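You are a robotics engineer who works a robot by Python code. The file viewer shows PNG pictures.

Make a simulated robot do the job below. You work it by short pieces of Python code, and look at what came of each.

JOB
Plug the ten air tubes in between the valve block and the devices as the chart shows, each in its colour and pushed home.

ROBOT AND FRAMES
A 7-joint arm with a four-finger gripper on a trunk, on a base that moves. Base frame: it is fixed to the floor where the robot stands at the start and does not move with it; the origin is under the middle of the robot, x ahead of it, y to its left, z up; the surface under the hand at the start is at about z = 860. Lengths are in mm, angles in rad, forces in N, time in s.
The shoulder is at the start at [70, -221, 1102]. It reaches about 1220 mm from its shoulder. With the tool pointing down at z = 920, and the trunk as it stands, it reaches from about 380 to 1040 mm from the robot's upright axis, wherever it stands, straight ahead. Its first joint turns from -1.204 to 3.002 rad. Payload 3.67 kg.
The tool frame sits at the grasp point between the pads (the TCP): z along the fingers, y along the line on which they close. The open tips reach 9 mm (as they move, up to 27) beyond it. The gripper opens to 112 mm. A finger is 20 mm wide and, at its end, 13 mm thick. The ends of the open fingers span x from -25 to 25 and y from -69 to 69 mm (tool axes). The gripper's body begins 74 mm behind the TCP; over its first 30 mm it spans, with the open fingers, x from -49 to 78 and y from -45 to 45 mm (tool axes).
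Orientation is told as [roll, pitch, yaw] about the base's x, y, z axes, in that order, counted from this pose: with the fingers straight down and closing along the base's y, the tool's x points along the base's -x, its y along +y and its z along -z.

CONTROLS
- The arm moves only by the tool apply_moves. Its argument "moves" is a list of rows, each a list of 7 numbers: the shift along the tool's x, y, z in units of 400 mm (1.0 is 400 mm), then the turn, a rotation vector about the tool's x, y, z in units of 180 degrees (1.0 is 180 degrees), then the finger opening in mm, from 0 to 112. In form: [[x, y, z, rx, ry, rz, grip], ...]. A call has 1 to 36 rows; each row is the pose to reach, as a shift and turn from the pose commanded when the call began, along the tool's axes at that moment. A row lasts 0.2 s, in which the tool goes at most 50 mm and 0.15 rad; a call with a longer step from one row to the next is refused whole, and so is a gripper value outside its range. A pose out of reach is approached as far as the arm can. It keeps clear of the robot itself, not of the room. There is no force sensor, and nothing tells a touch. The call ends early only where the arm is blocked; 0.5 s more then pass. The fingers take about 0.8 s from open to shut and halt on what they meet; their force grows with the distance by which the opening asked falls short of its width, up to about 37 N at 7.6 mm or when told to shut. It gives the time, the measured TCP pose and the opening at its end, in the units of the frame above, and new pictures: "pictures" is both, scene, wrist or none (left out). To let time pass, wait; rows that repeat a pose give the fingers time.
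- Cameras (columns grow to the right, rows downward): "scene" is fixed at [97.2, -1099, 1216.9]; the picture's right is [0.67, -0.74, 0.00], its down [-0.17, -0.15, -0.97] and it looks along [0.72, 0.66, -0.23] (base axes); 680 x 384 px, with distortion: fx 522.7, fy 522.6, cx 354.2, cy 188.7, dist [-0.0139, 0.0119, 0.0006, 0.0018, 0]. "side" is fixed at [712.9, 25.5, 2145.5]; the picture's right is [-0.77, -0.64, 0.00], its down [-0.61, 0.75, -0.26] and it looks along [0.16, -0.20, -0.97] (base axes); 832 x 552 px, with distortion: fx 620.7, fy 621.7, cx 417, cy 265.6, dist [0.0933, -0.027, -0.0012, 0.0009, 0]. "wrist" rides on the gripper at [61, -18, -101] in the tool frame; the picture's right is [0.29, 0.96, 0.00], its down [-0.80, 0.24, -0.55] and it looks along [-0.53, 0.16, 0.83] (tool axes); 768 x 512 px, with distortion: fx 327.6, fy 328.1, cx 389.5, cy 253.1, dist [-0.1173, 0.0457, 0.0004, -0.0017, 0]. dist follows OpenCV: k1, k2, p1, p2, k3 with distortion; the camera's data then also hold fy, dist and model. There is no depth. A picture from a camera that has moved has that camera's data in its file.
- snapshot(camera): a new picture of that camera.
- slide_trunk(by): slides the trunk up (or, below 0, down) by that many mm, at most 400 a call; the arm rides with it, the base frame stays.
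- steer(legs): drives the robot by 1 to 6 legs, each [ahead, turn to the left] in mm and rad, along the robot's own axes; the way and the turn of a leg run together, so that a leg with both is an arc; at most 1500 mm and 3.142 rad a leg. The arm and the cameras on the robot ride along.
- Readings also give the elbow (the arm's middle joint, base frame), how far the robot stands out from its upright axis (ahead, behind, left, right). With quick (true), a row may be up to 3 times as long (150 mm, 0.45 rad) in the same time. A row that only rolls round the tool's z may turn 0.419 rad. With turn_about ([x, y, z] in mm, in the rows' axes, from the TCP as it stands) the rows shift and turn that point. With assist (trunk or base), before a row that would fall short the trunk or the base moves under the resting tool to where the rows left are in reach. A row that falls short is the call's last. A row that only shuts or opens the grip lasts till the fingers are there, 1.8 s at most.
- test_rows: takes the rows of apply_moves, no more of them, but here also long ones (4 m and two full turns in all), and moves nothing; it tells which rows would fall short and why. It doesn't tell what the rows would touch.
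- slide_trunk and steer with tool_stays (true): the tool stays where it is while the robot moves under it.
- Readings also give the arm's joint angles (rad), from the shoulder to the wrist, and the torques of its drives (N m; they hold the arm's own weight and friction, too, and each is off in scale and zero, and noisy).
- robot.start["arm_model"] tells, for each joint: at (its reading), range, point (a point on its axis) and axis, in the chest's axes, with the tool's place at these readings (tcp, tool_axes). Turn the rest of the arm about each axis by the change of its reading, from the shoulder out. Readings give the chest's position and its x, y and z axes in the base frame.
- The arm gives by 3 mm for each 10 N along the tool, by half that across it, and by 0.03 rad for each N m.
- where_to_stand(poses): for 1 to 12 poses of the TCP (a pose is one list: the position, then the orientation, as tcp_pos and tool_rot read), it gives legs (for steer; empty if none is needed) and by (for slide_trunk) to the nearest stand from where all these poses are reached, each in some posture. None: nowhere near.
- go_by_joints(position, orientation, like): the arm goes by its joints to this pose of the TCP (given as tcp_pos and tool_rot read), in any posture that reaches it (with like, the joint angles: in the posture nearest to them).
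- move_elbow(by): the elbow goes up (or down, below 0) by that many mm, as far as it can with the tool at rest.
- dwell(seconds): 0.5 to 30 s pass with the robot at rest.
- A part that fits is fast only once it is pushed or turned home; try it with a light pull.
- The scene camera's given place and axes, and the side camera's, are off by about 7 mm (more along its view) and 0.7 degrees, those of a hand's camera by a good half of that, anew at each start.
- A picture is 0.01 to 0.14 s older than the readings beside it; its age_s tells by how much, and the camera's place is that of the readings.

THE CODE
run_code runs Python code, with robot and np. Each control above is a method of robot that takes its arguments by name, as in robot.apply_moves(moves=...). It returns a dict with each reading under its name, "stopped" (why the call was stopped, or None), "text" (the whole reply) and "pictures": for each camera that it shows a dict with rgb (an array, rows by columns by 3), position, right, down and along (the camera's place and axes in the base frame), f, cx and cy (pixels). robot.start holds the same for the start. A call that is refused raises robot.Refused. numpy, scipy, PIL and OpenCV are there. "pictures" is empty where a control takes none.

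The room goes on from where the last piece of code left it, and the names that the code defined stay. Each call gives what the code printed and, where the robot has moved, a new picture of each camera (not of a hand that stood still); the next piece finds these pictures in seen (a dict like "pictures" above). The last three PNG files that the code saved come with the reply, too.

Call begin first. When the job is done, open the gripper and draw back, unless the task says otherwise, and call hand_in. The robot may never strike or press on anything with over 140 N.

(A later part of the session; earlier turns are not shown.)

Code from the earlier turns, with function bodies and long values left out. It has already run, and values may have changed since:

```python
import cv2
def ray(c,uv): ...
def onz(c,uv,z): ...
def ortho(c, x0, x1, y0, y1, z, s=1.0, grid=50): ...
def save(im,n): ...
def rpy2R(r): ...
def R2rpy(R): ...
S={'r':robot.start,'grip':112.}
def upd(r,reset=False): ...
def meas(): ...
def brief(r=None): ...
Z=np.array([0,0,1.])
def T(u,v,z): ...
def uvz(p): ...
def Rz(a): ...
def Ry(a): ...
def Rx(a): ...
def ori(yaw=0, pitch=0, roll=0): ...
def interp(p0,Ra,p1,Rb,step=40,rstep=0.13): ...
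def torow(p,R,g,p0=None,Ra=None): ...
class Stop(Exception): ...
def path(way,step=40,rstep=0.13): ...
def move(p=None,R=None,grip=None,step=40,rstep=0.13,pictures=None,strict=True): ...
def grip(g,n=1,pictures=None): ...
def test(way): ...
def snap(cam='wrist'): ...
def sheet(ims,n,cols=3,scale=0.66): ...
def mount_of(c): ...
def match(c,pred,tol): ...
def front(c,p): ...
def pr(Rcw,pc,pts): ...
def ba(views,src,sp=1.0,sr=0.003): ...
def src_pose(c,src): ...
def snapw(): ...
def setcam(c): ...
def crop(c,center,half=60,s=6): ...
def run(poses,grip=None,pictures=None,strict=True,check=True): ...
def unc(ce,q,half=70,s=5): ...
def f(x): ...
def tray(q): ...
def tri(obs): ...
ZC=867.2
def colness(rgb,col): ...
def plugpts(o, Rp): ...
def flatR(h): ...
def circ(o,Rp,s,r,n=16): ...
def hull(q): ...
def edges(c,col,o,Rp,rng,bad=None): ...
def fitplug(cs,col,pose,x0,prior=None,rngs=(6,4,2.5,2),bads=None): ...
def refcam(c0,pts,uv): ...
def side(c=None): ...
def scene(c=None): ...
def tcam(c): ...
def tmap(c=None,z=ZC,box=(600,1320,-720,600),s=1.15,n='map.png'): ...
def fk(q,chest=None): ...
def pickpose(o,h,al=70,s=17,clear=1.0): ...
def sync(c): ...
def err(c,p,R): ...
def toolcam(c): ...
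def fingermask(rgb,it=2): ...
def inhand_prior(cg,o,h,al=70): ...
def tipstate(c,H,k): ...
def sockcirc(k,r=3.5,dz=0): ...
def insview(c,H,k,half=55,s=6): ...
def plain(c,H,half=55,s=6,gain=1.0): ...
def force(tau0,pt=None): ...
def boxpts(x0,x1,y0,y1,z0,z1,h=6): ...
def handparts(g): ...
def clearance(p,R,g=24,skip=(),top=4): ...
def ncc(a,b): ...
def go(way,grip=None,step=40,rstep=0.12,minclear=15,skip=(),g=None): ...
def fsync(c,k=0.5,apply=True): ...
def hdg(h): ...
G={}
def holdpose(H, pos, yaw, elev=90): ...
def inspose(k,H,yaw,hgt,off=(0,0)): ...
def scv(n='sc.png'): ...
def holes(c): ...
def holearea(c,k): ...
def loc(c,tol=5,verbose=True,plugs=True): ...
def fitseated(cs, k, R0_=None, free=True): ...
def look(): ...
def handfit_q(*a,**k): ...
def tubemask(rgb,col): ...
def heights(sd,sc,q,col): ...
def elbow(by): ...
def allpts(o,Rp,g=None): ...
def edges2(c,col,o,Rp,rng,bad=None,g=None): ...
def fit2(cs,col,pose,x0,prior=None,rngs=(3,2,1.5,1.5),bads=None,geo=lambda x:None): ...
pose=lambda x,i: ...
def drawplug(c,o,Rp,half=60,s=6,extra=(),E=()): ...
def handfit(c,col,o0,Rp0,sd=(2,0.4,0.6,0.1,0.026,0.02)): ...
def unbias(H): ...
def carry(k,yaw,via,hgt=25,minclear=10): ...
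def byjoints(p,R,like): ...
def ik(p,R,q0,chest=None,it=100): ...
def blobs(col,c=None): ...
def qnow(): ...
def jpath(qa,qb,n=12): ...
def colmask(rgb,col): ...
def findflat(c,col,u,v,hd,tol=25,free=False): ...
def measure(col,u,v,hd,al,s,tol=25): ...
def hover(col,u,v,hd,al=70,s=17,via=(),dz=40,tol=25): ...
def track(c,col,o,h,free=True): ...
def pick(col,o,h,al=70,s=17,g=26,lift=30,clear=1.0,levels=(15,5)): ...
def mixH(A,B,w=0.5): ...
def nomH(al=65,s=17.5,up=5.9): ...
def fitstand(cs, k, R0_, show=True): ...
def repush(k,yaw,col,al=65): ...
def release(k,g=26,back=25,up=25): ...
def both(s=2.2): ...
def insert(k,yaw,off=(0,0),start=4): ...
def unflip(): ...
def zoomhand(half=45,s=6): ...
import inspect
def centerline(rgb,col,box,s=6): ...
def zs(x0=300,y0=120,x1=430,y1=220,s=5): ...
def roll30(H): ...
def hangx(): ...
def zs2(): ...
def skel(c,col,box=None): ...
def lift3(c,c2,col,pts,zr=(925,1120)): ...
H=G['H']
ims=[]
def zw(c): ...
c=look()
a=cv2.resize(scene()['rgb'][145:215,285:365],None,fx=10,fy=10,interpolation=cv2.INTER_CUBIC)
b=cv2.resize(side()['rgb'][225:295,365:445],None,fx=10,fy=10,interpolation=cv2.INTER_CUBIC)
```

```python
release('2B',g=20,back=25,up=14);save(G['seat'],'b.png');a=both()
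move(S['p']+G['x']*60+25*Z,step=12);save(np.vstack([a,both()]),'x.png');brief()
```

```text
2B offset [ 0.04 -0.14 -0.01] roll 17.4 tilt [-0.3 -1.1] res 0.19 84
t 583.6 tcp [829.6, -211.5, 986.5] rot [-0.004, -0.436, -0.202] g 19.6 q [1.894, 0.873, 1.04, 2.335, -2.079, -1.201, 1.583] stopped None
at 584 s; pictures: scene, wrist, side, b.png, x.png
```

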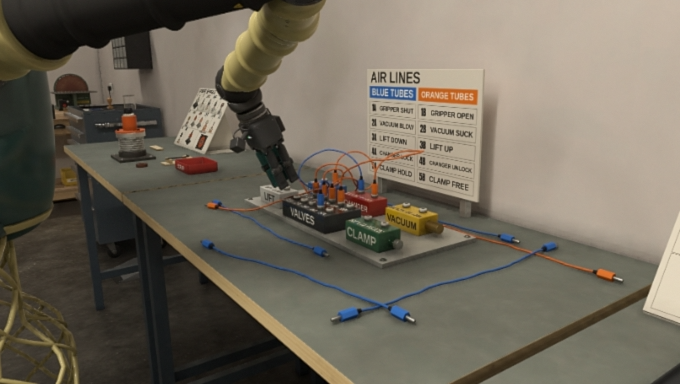

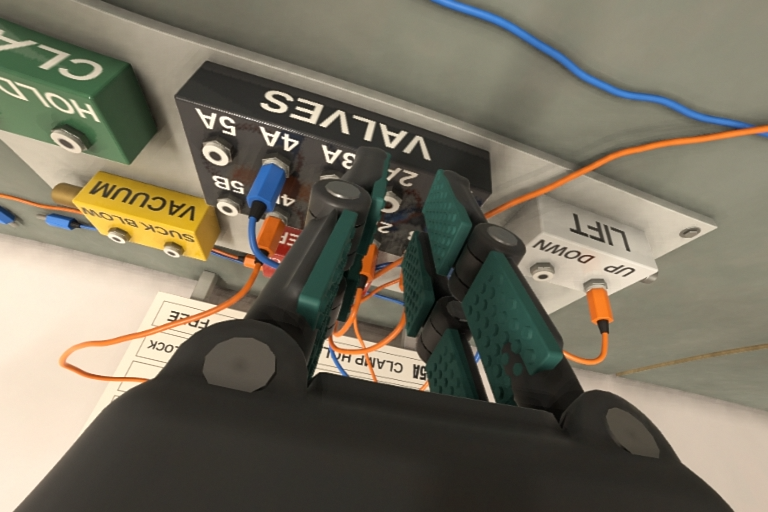

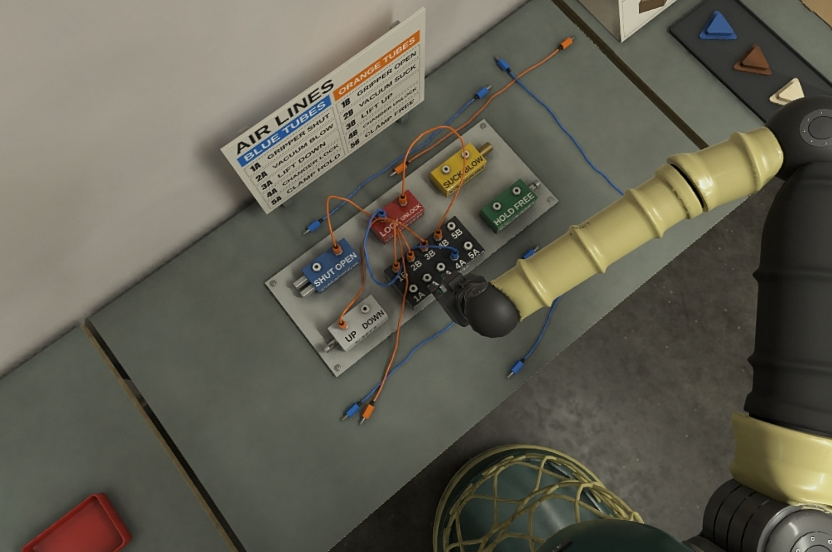

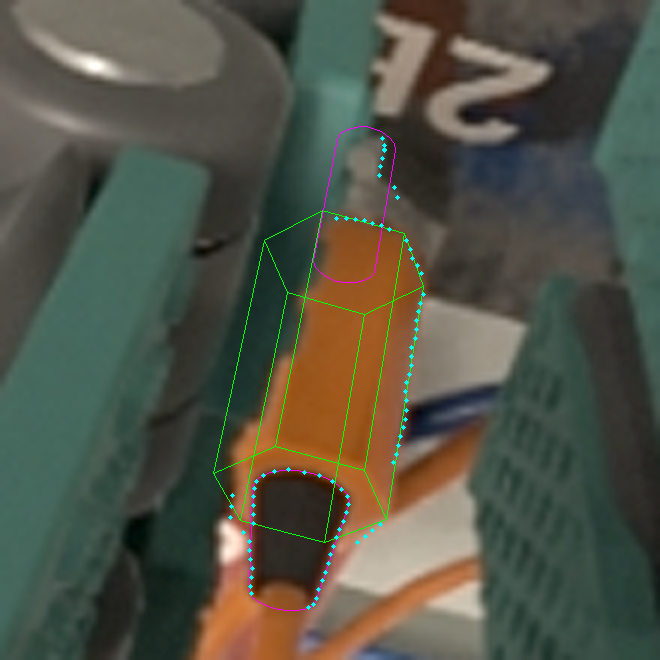

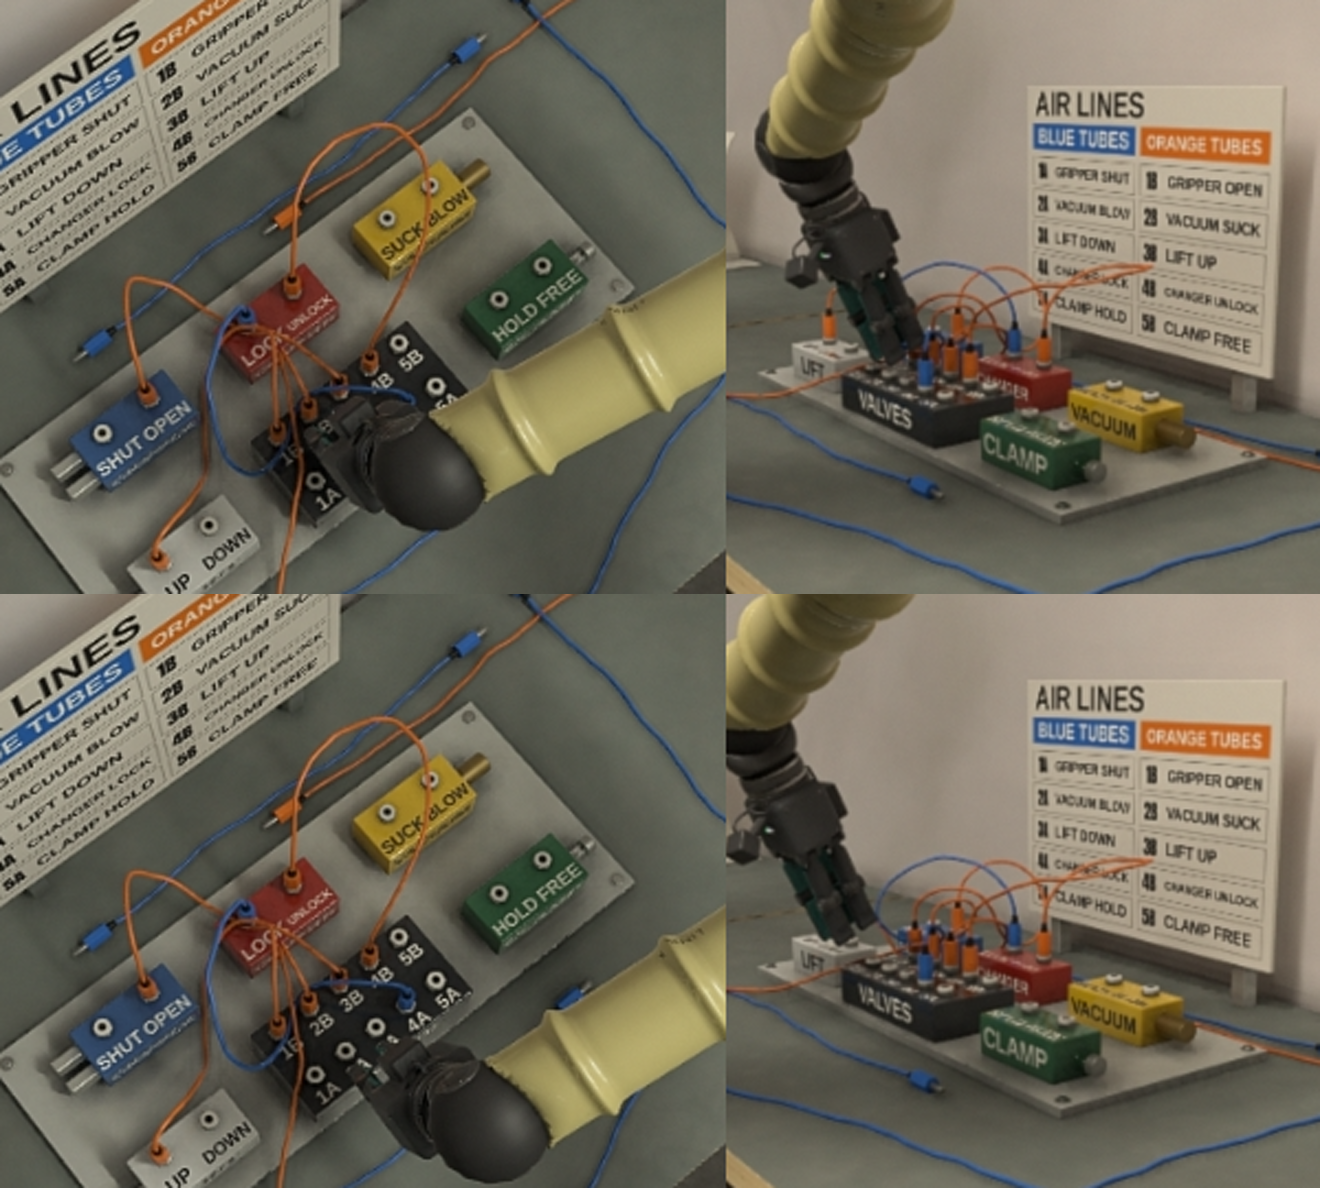

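```python
blobs('o');blobs('b')
go([(T(830,-30,1060),ori(-10,-15)),(T(800,150,1060),ori(-55,30))],step=35)
o,h=hover('o',791,220,110,62,18,dz=45);brief()
```

```text
o [1152. -158.] axis 97 1120
o [1148. -644.] axis 98 1111
o [1145. -305.] axis 29 295
o [1090.   64.] axis 103 288
o [1062. -265.] axis 90 163
o [979. -47.] axis 90 191
o [ 979. -122.] axis 113 187
o [965. 152.] axis 90 177
o [954. 154.] axis 76 210
o [788. 219.] axis 112 947
b [1199. -498.] axis 178 1116
b [1177. -415.] axis 95 1050
b [1166.   69.] axis 93 1042
b [1104.  -58.] axis 64 188
b [1052.  101.] axis 95 492
b [1052.   69.] axis 91 214
b [1051.  128.] axis 90 177
b [ 924. -120.] axis 35 249
b [ 827. -246.] axis 88 553
b [809. 241.] axis 94 983
b [666. -68.] axis 99 975
t 588.7 tcp [818.2, 39.3, 940.0] rot [-0.002, 1.08, -1.425] g 43.7 q [1.326, 0.735, 1.426, 2.0, -0.866, -0.639, 1.925] stopped None
elbow [ 710. -420. 1154.]
plug front [783.7 231.7 867.2] heading 111.5 res 0.11 115
  free fit: shift [ 0.   0.1 -0.7] yaw,pitch,roll [-0.3  2.2 -1.6] res 0.09
clear [(21.5, 'knuckle', 'table'), (25.5, 'body', 'lift'), (30.7, 'body', 'plate')]
t 588.7 tcp [818.2, 39.3, 940.0] rot [-0.002, 1.08, -1.425] g 43.7 q [1.326, 0.735, 1.426, 2.0, -0.866, -0.639, 1.925] stopped None
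at 589 s; pictures: scene, wrist, side, a.png
```

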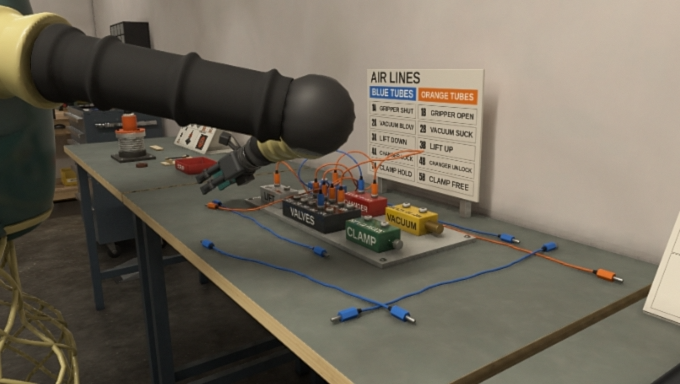

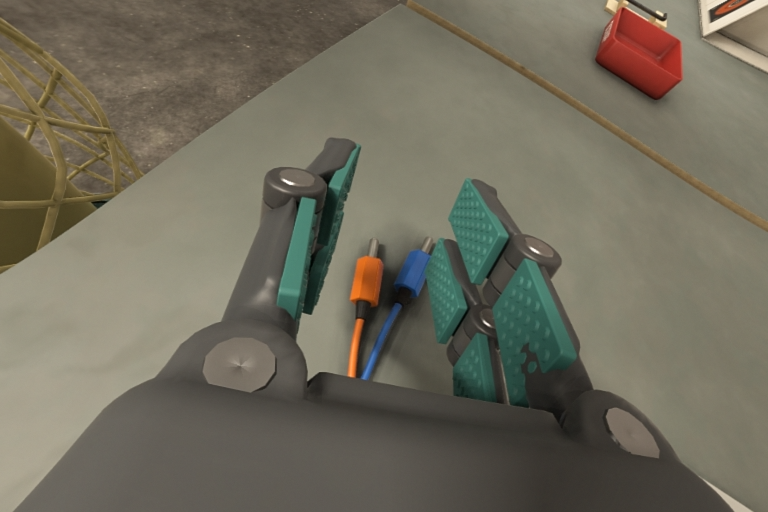

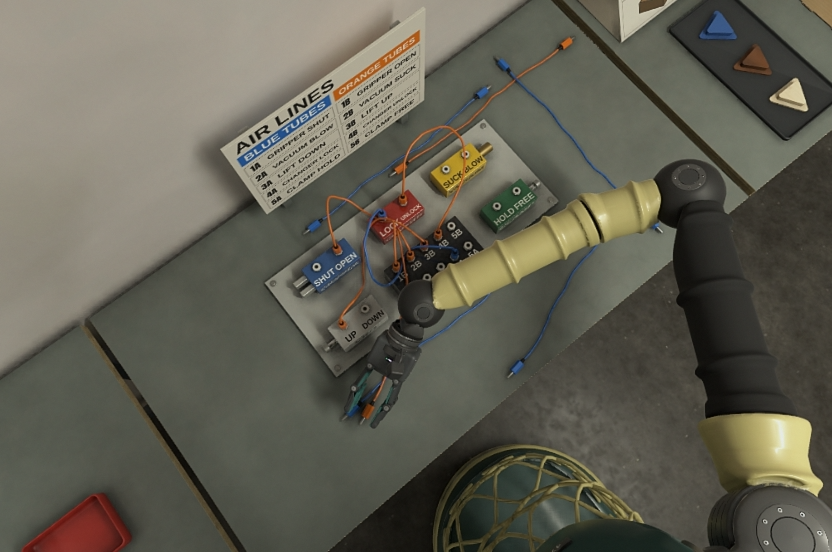

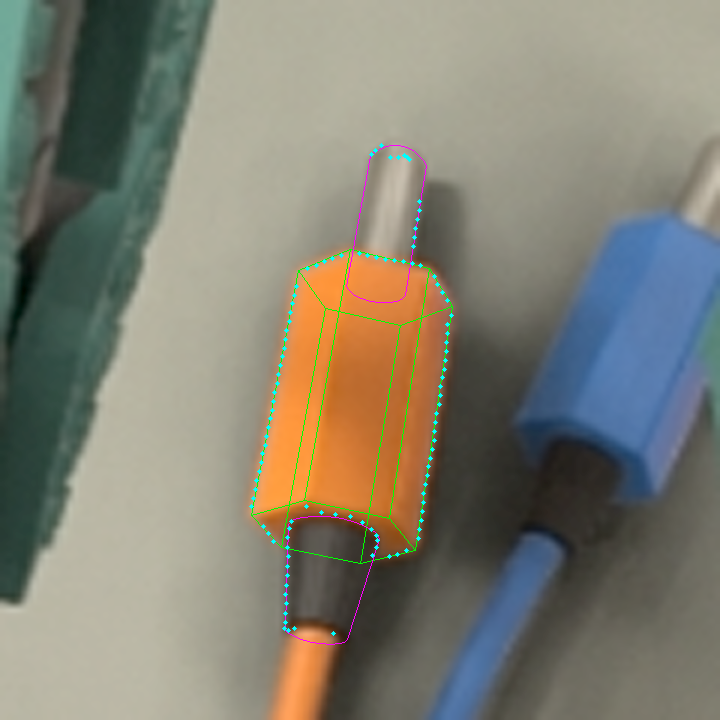

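```python
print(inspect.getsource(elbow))
go([(T(800,190,1080),ori(-60,35))],step=35);elbow(300)
o,h=hover('b',827,-246,-92,65,17.5,via=[(T(810,0,1120),ori(10,10)),(T(825,-180,1080),ori(80,45))],dz=40);brief()
```

```text
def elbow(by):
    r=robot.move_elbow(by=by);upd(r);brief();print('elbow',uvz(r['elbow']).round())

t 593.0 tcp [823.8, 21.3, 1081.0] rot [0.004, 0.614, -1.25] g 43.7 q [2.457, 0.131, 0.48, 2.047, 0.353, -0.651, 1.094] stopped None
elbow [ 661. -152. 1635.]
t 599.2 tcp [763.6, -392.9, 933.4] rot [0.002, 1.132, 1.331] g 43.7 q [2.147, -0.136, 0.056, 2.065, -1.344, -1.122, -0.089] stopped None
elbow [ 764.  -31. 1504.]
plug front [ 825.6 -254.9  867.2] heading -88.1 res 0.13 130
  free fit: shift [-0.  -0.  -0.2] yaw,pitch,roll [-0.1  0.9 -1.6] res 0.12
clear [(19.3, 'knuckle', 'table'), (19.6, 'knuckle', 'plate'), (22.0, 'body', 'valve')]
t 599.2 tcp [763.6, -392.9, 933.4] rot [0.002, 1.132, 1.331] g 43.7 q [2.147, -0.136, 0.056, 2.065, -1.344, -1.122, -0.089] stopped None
at 599 s; pictures: scene, wrist, side, a.png
```

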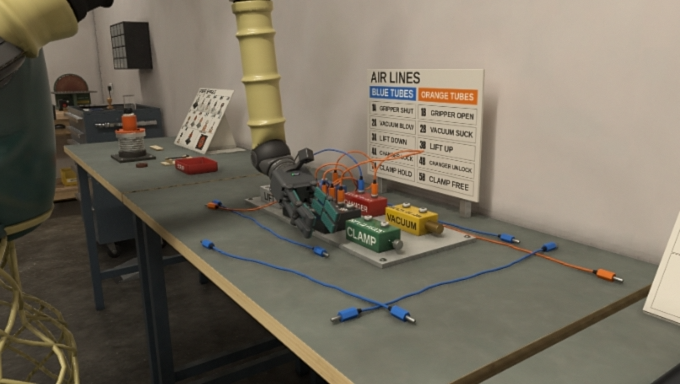

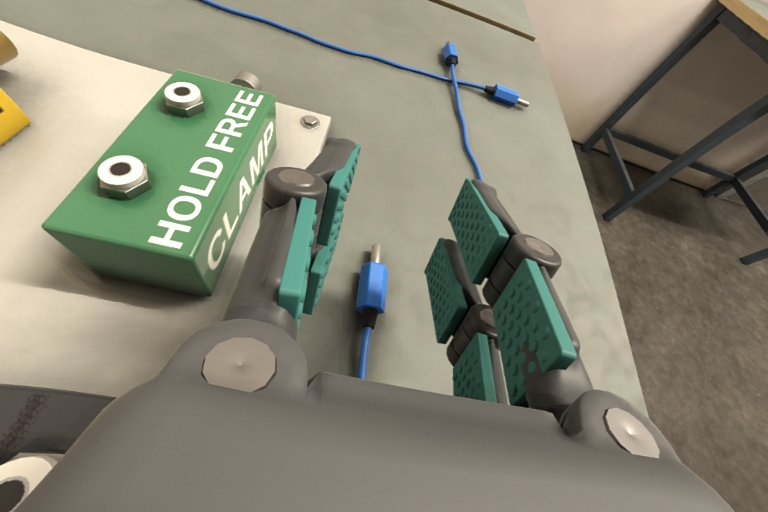

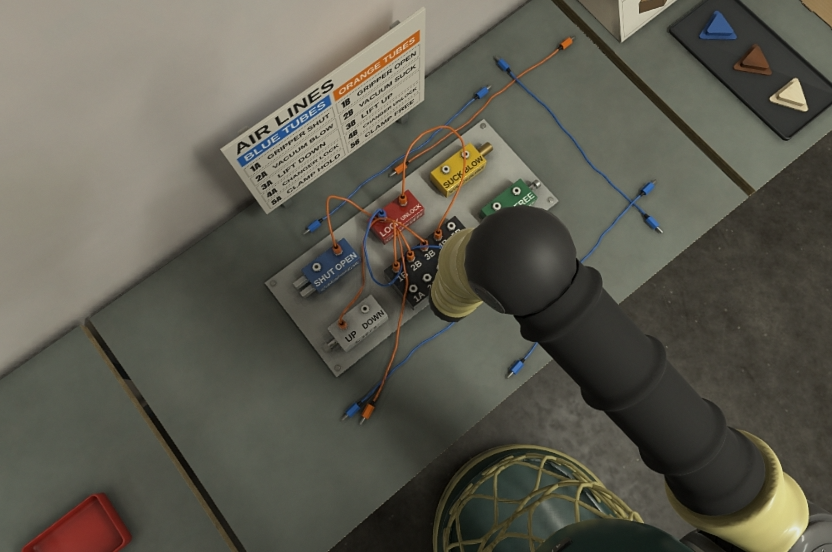

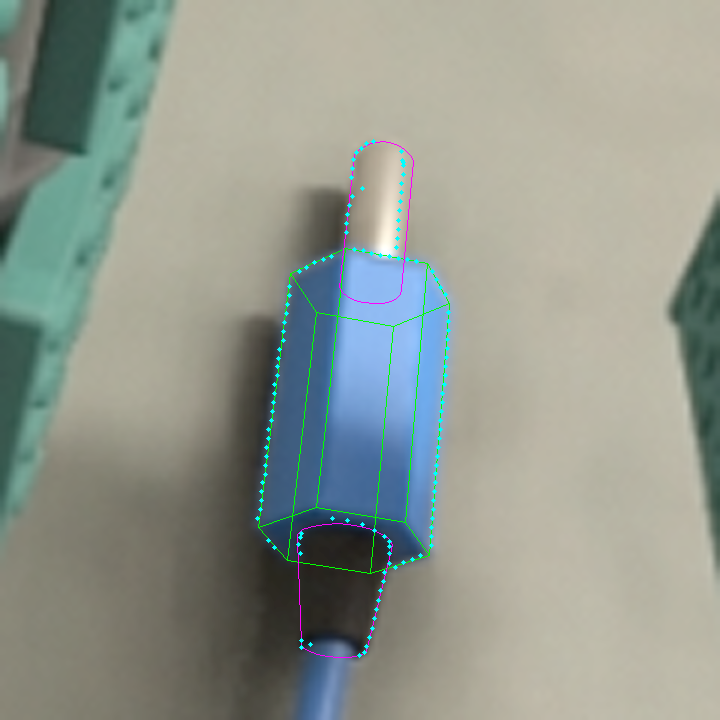

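```python
pick('b',o,h,65,17.5,g=26,lift=8);G['H']=mixH(G['H'],G['H0'],0.5);ims=[]
def zl(): return cv2.resize(side()['rgb'][340:440,320:440],None,fx=4,fy=4,interpolation=cv2.INTER_CUBIC)
ims.append(zl())
for i in range(3):
    move(S['p']+T(-3,-45,0),step=8);ims.append(zl())
sheet(ims,'x.png',4,0.85)
```

```text
plug front [ 825.5 -255.2  867.2] heading -88.1 res 0.12 n 131 | free dz -0.1 ypr [ 0.  -0.4 -0.7] res 0.11
 err (array([ 1.03, -1.2 , -0.1 ]), array([ 0.0032,  0.0006, -0.0006]))
plug front [ 825.6 -255.1  867.2] heading -88.1 res 0.15 n 128 | free dz -0.4 ypr [ 0.1 -0.4 -0.1] res 0.13
 err (array([ 0.54, -0.01,  0.25]), array([-0.0033, -0.0052,  0.0011]))
 err (array([0.43, 0.31, 0.11]), array([0.005 , 0.0018, 0.0001])) F [-0.2  0.7  0.6]
plug front [ 825.6 -255.3  867.2] heading -88.1 res 0.12 n 115 | free dz -0.3 ypr [ 0.1 -0.3 -0.6] res 0.12
width 15.8
width 15.8
hand: shift [ 0.2  -0.24 -0.07] turn deg [-0.8 -0.2 -0.4] res 0.13 66 tip [-5.04  0.48 53.87]
at 608 s; pictures: scene, wrist, side, a.png, x.png
```

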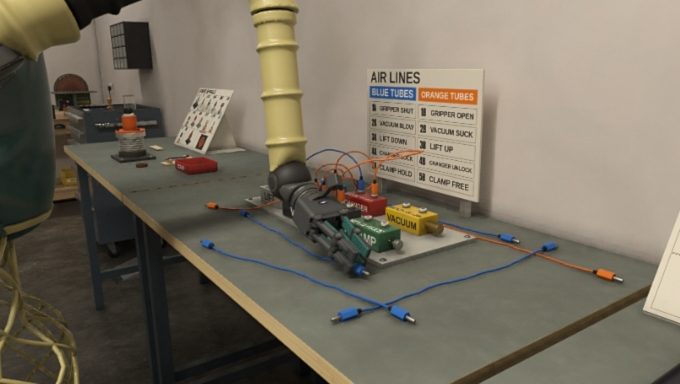

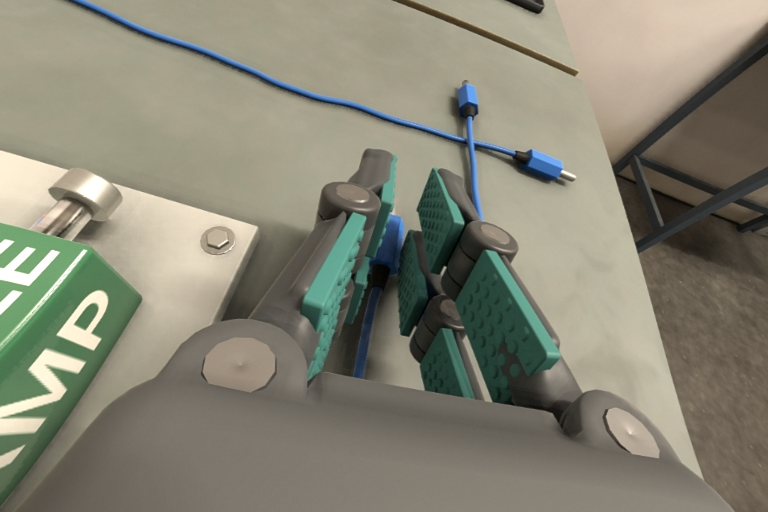

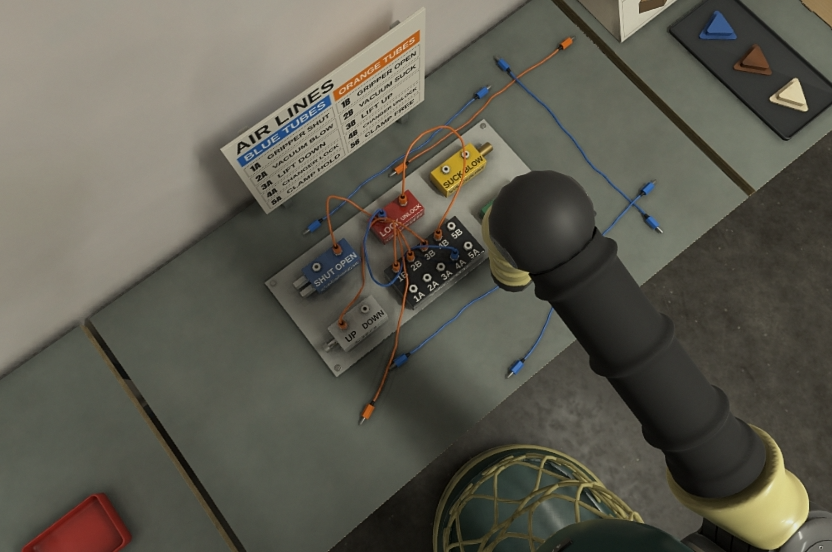

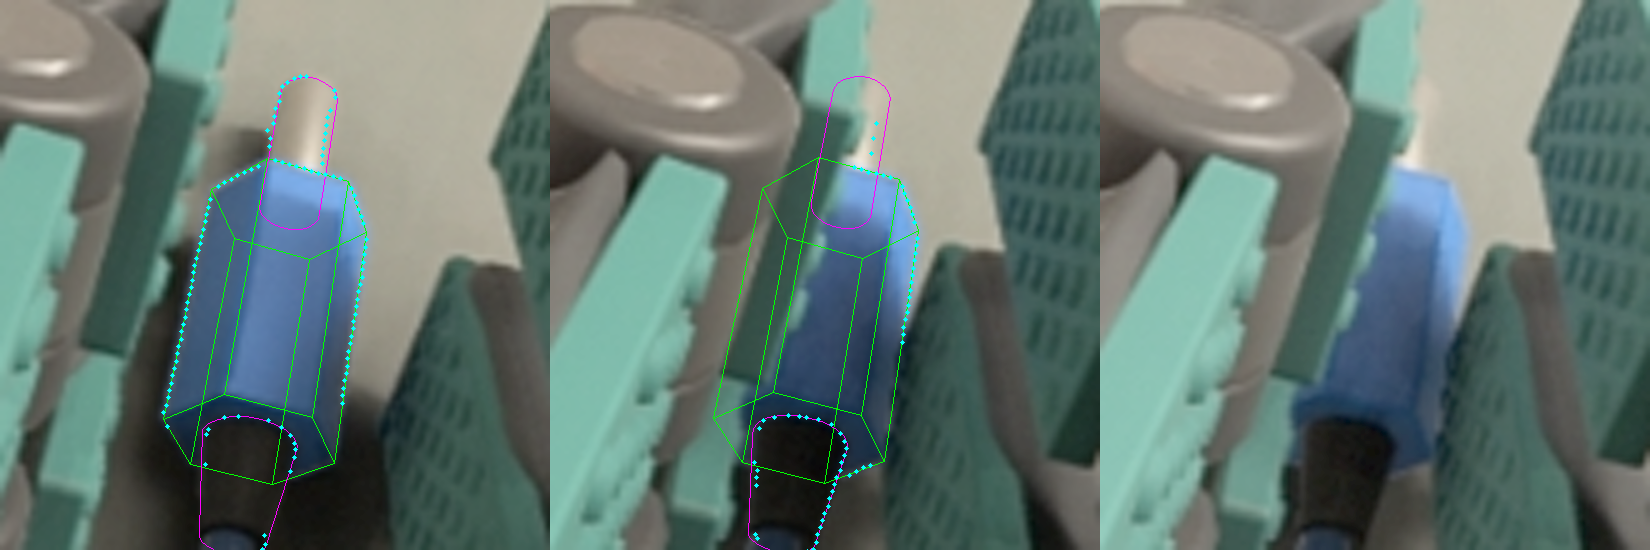

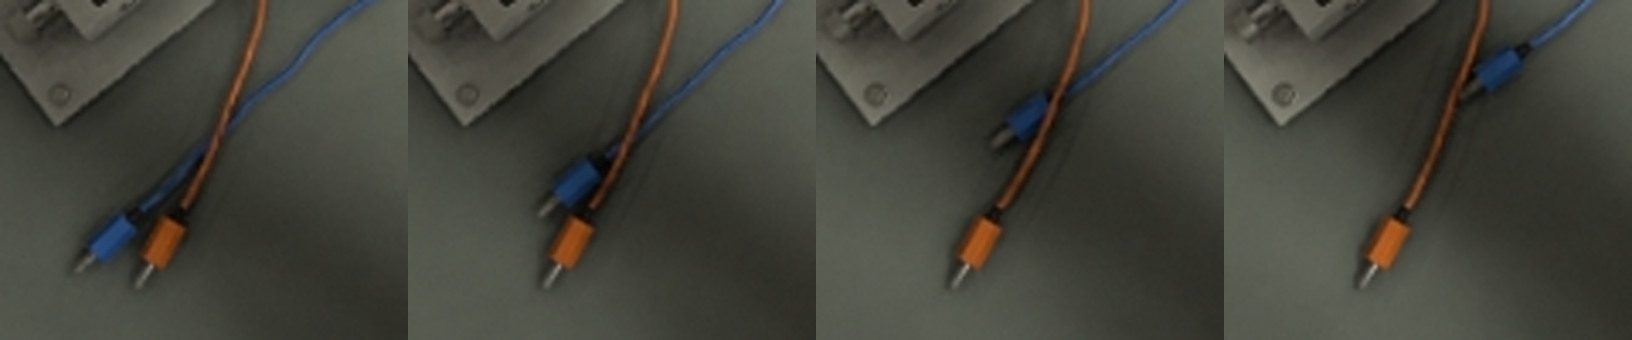

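```python
move(S['p']+T(0,-20,0),step=8);c=look();fsync(c,0.7)
zf=uvz(S['p']+S['R']@G['H'][0])[2];print(zf)
move(S['p']+(ZC+0.8-zf)*Z,step=3);grip(28);move(S['p']+60*Z,step=20)
o,h=hover('o',788,219,111.5,65,17.5,via=[(T(815,-250,1100),ori(80,45)),(T(810,0,1130),ori(10,10)),(T(800,170,1080),ori(-60,35))],dz=40);brief()
```

```text
875.5313785940441
t 619.2 tcp [819.6, 37.3, 933.5] rot [-0.008, 1.133, -1.407] g 43.7 q [1.918, 0.408, 0.618, 1.972, 0.599, -0.599, 0.66] stopped None
elbow [ 776. -285. 1388.]
plug front [783.5 231.9 867.2] heading 111.5 res 0.12 121
  free fit: shift [-0.   0.2 -0.6] yaw,pitch,roll [-0.1  1.  -1.4] res 0.08
clear [(19.3, 'knuckle', 'table'), (20.7, 'body', 'lift'), (25.9, 'body', 'table')]
t 619.2 tcp [819.6, 37.3, 933.5] rot [-0.008, 1.133, -1.407] g 43.7 q [1.918, 0.408, 0.618, 1.972, 0.599, -0.599, 0.66] stopped None
at 619 s; pictures: scene, wrist, side, a.png
```

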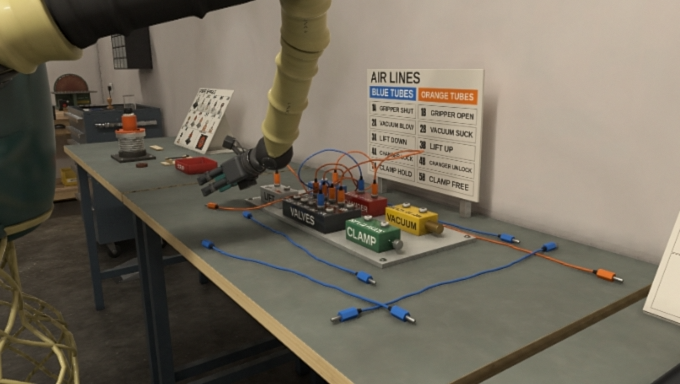

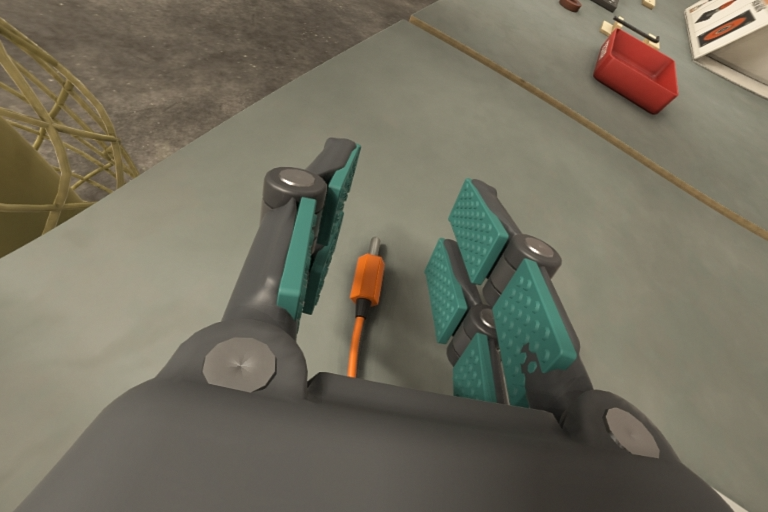

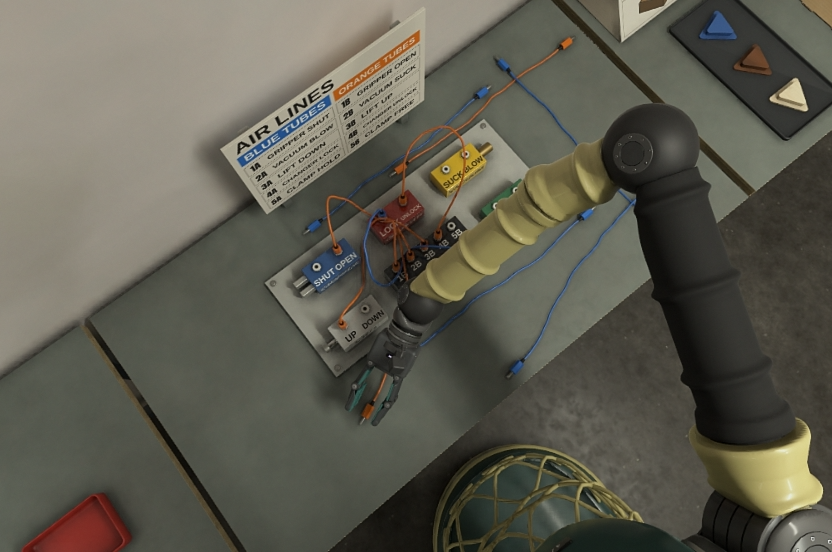

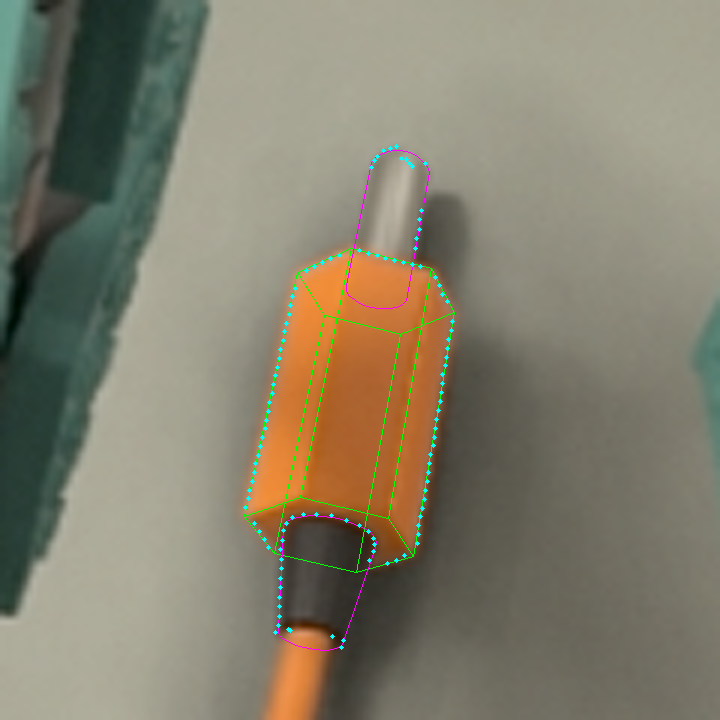

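```python
pick('o',o,h,65,17.5,g=26);G['H']=H=mixH(G['H'],G['H0'],0.5)
go([holdpose(H,T(810,190,1000),-62,10),holdpose(H,T(840,100,1120),-45,50)],step=25,rstep=0.1,minclear=10);brief();save(both(),'x.png')
```

```text
plug front [784.  232.1 867.2] heading 111.5 res 0.13 n 129 | free dz 0.1 ypr [-0.  -0.  -1.4] res 0.11
 err (array([ 0.2 ,  0.55, -0.75]), array([-0.0026,  0.0032,  0.0002]))
plug front [783.3 231.1 867.2] heading 111.5 res 0.09 n 129 | free dz -0.5 ypr [ 0.  -0.3 -2. ] res 0.09
 err (array([-1.02, -0.84, -0.53]), array([ 0.0034, -0.0026,  0.0033]))
 err (array([-0.22,  0.8 ,  0.14]), array([ 0.0023, -0.0022,  0.0031])) F [-0.4 -1.  -0.3]
plug front [783.1 231.6 867.2] heading 111.5 res 0.13 n 137 | free dz 0.1 ypr [-0.   0.  -1.9] res 0.10
width 15.7
width 15.7
hand: shift [ 0.57 -0.29 -0.12] turn deg [0.6 0.  0.5] res 0.15 100 tip [-5.49e+00 -4.00e-02  5.41e+01]
t 626.7 tcp [840.9, -70.9, 1160.7] rot [-0.001, 0.267, -0.995] g 15.7 q [2.71, -0.031, 0.307, 1.998, 0.182, -0.853, 0.969] stopped None
at 627 s; pictures: scene, wrist, side, a.png, x.png
```

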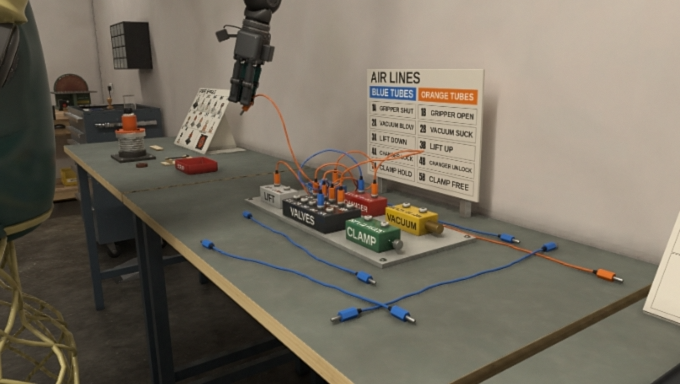

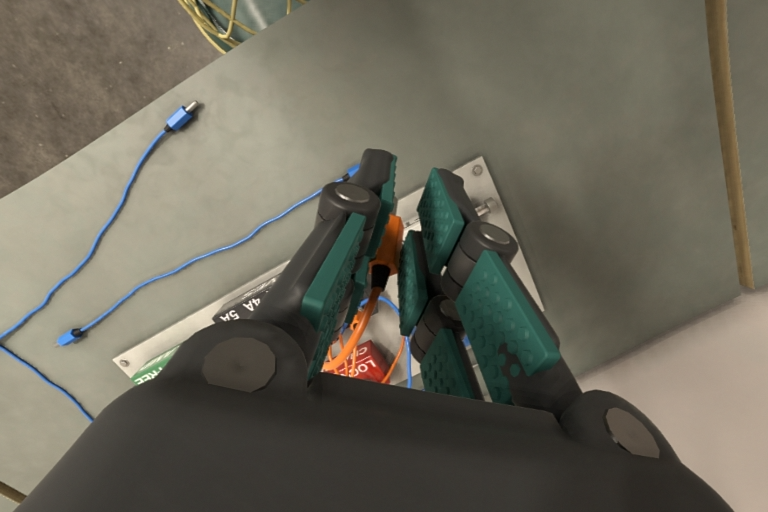

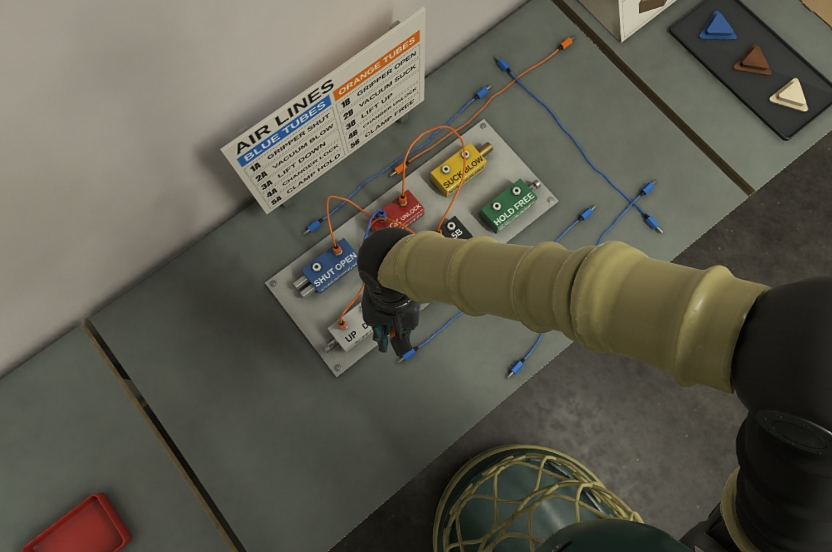

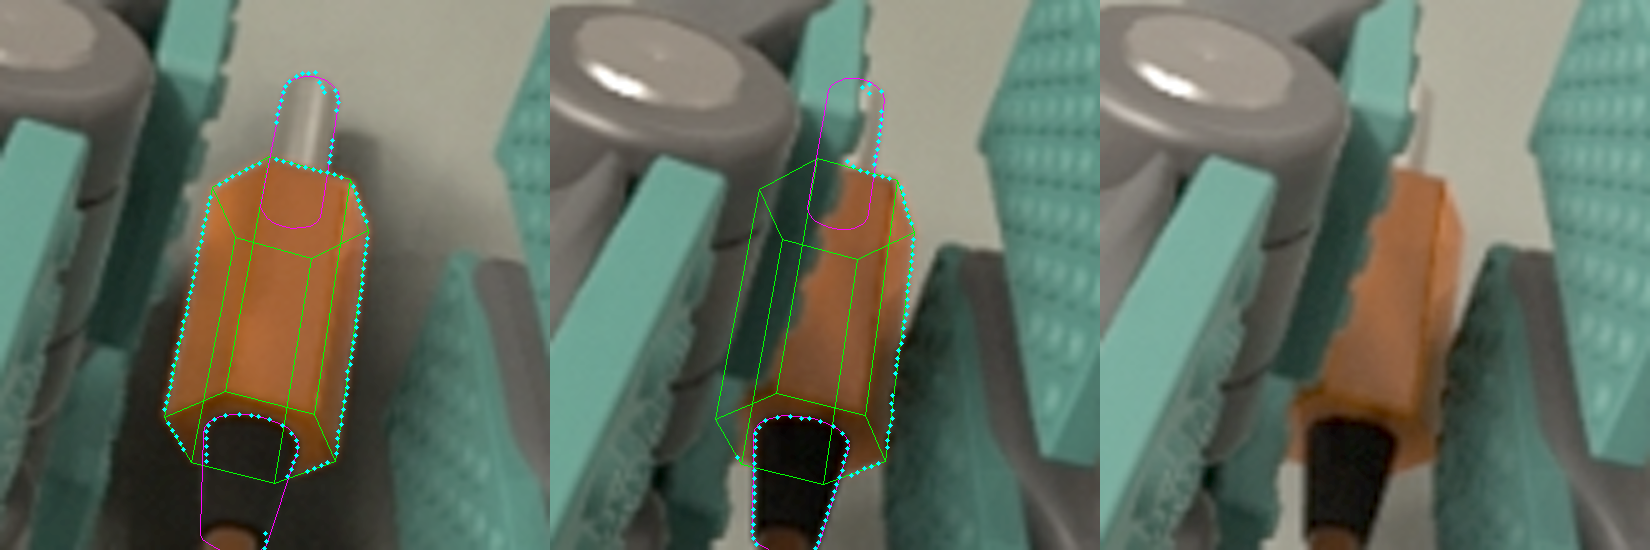

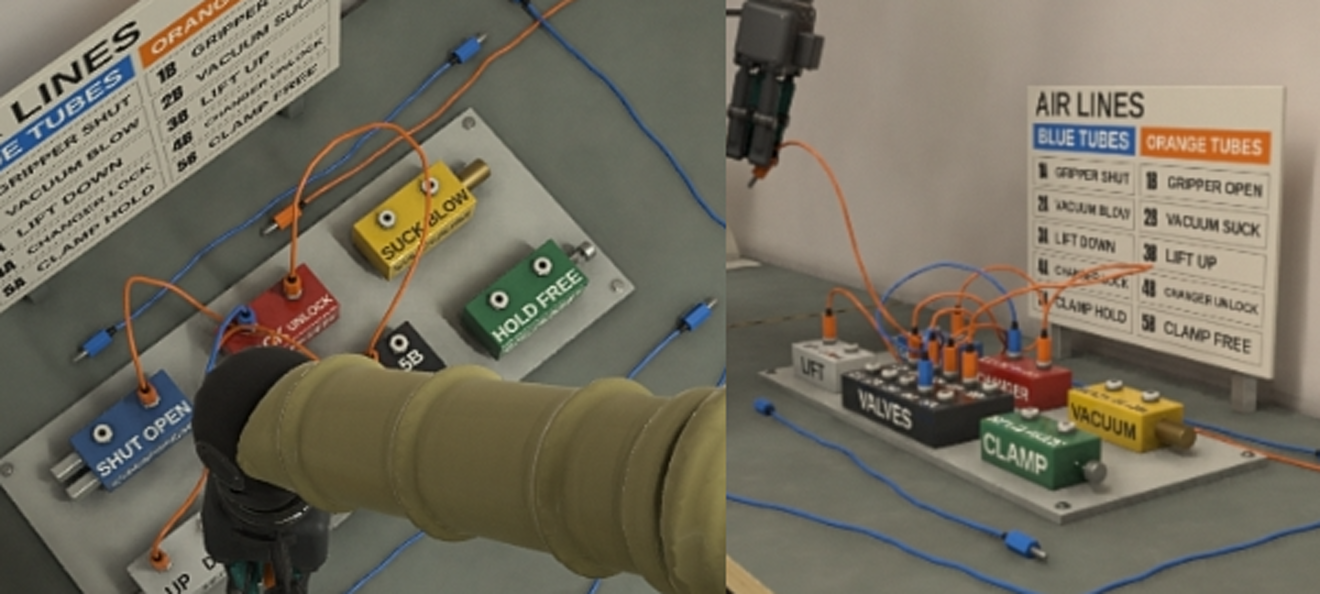

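```python
H=G['H'];ims=[]
def zs3(): return cv2.resize(scene()['rgb'][20:230,240:420],None,fx=3,fy=3,interpolation=cv2.INTER_CUBIC)
for w,yaw,el in(((870,70,1180),-40,55),((910,40,1230),-30,60),((950,10,1260),-20,65)):
    go([holdpose(H,T(*w),yaw,el)],step=15,rstep=0.08);ims.append(zs3())
sheet(ims,'a.png',3,1);brief()
```

```text
t 631.5 tcp [919.5, -176.0, 1299.4] rot [0.001, 0.0, -0.558] g 15.7 q [2.796, 0.031, 0.25, 1.77, -0.129, -1.045, 0.649] stopped None
at 631 s; pictures: scene, wrist, side, a.png
```

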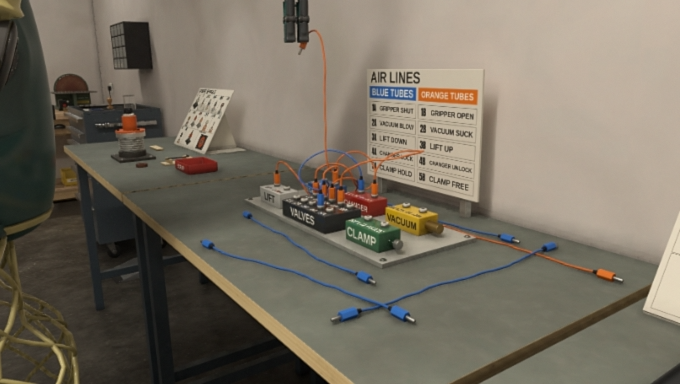

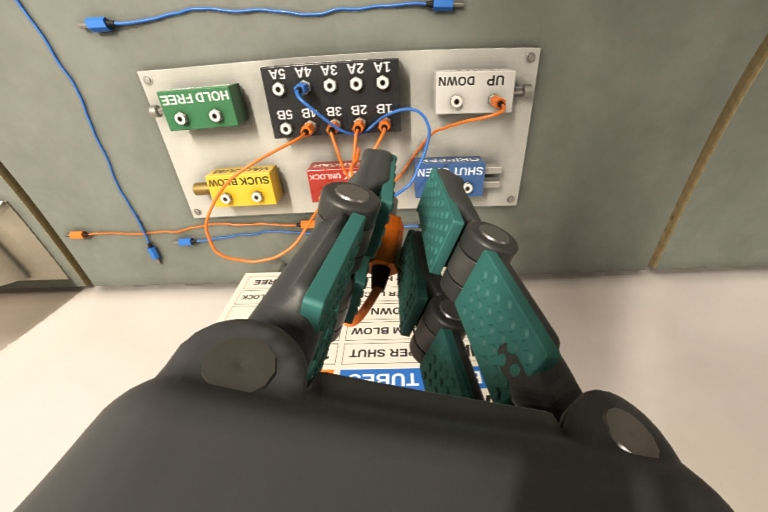

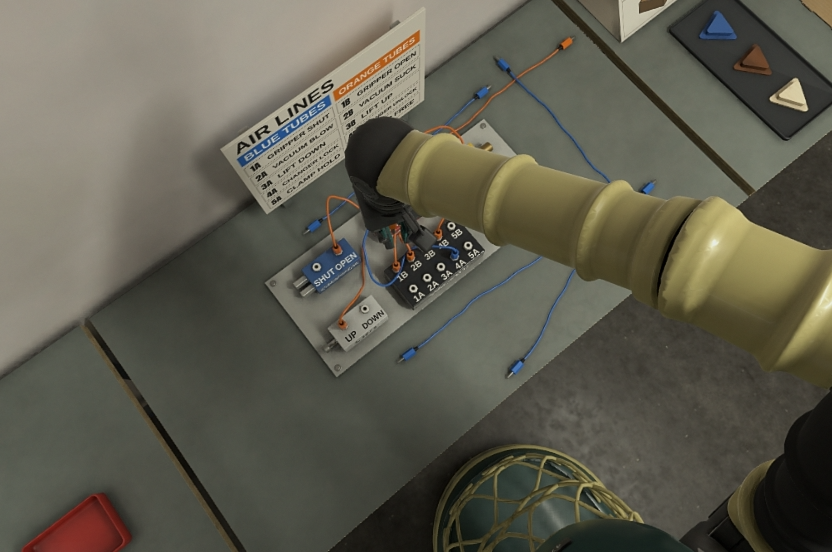

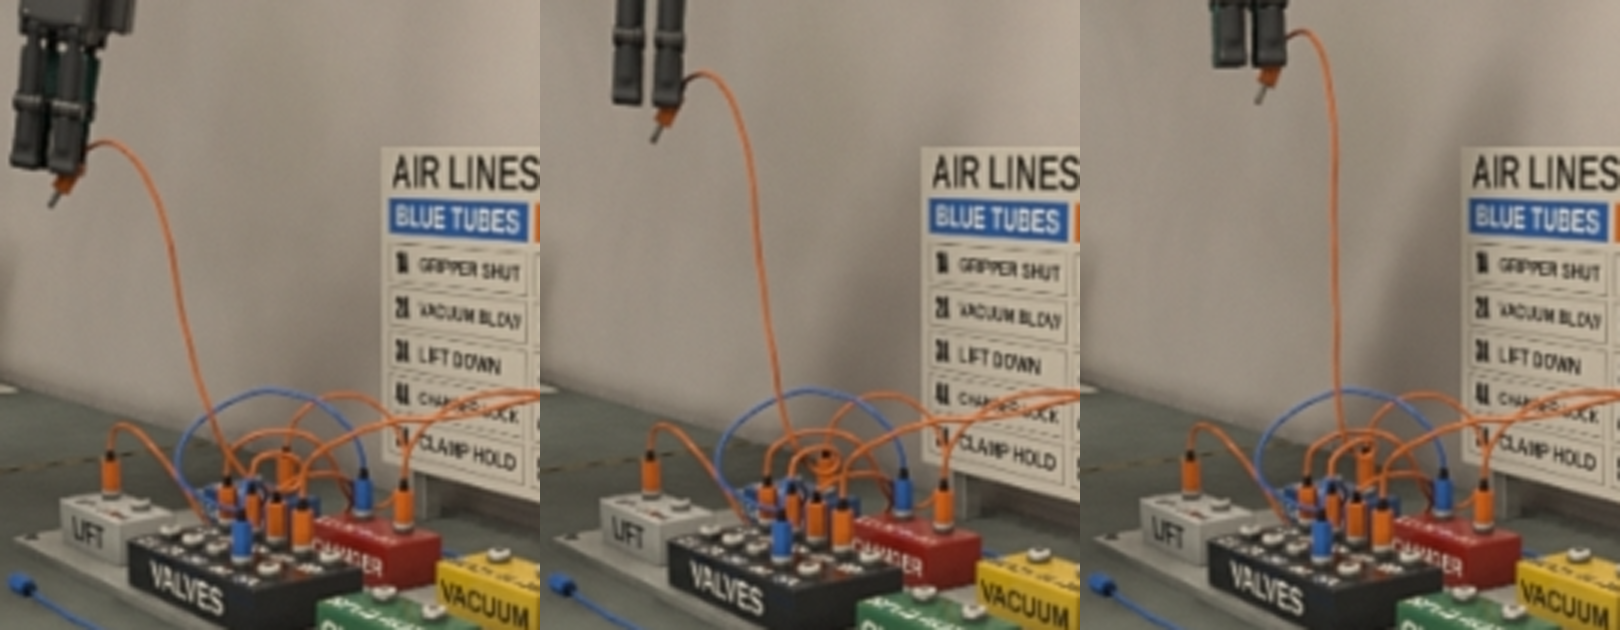

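```python
a=cv2.resize(scene()['rgb'][135:205,295:375],None,fx=10,fy=10,interpolation=cv2.INTER_CUBIC)
b=cv2.resize(look()['rgb'][100:190,310:413],None,fx=7.78,fy=7.78,interpolation=cv2.INTER_CUBIC)[:700]
save(np.hstack([a,b]),'x.png')
```

```text
at 631 s; pictures: x.png
```

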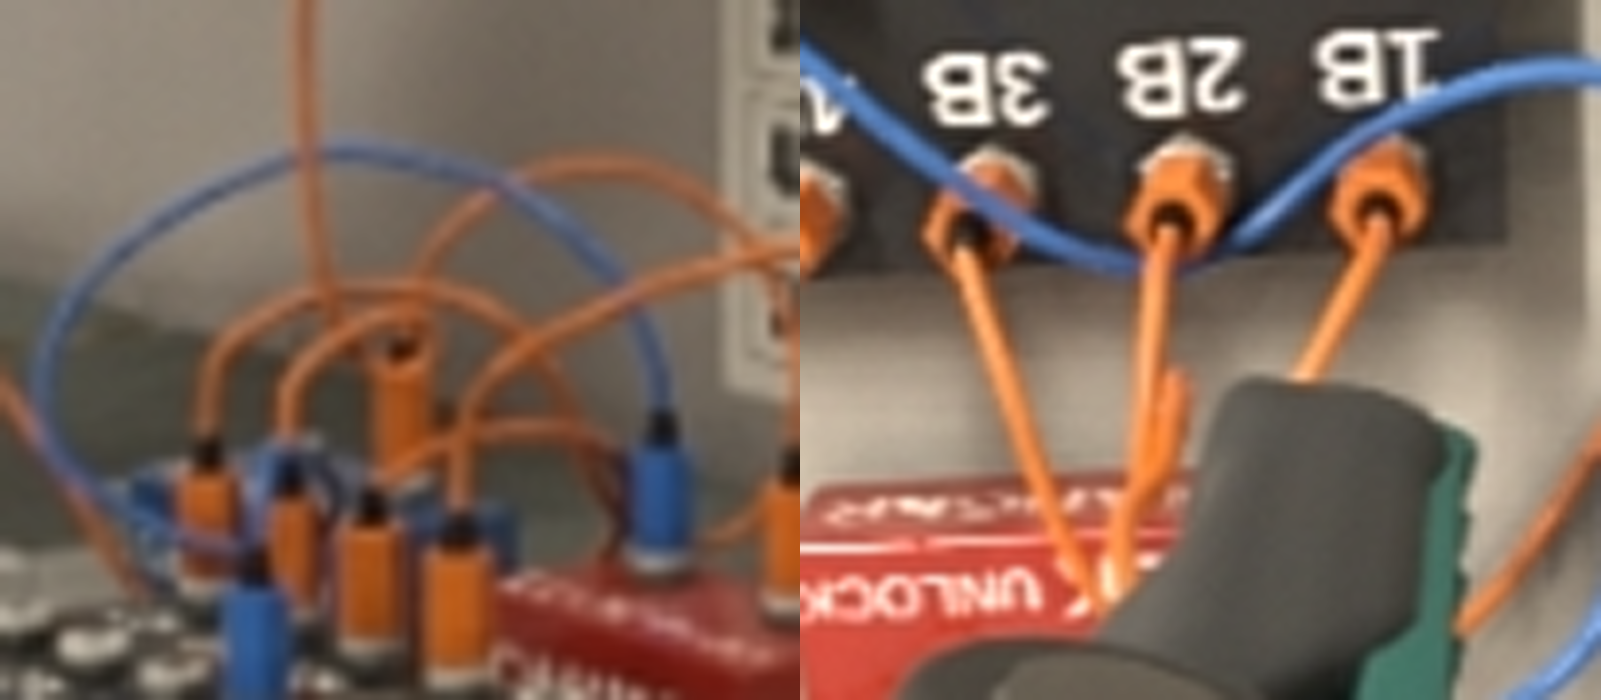

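```python
H=G['H'];ims=[]
def zs4(): return cv2.resize(scene()['rgb'][20:215,270:380],None,fx=3.6,fy=3.6,interpolation=cv2.INTER_CUBIC)
for w,yaw,el in(((955,10,1240),-20,65),((970,25,1245),-60,65),((990,25,1250),-100,65),((1020,20,1250),-140,65)):
    go([holdpose(H,T(*w),yaw,el)],step=15,rstep=0.1);ims.append(zs4())
sheet(ims,'a.png',4,1);brief()
```

```text
t 638.1 tcp [1011.1, -181.2, 1288.6] rot [0.0, 0.004, -2.651] g 15.7 q [2.656, -0.244, -0.028, 1.534, 0.255, -1.124, 2.435] stopped None
at 638 s; pictures: scene, wrist, side, a.png
```

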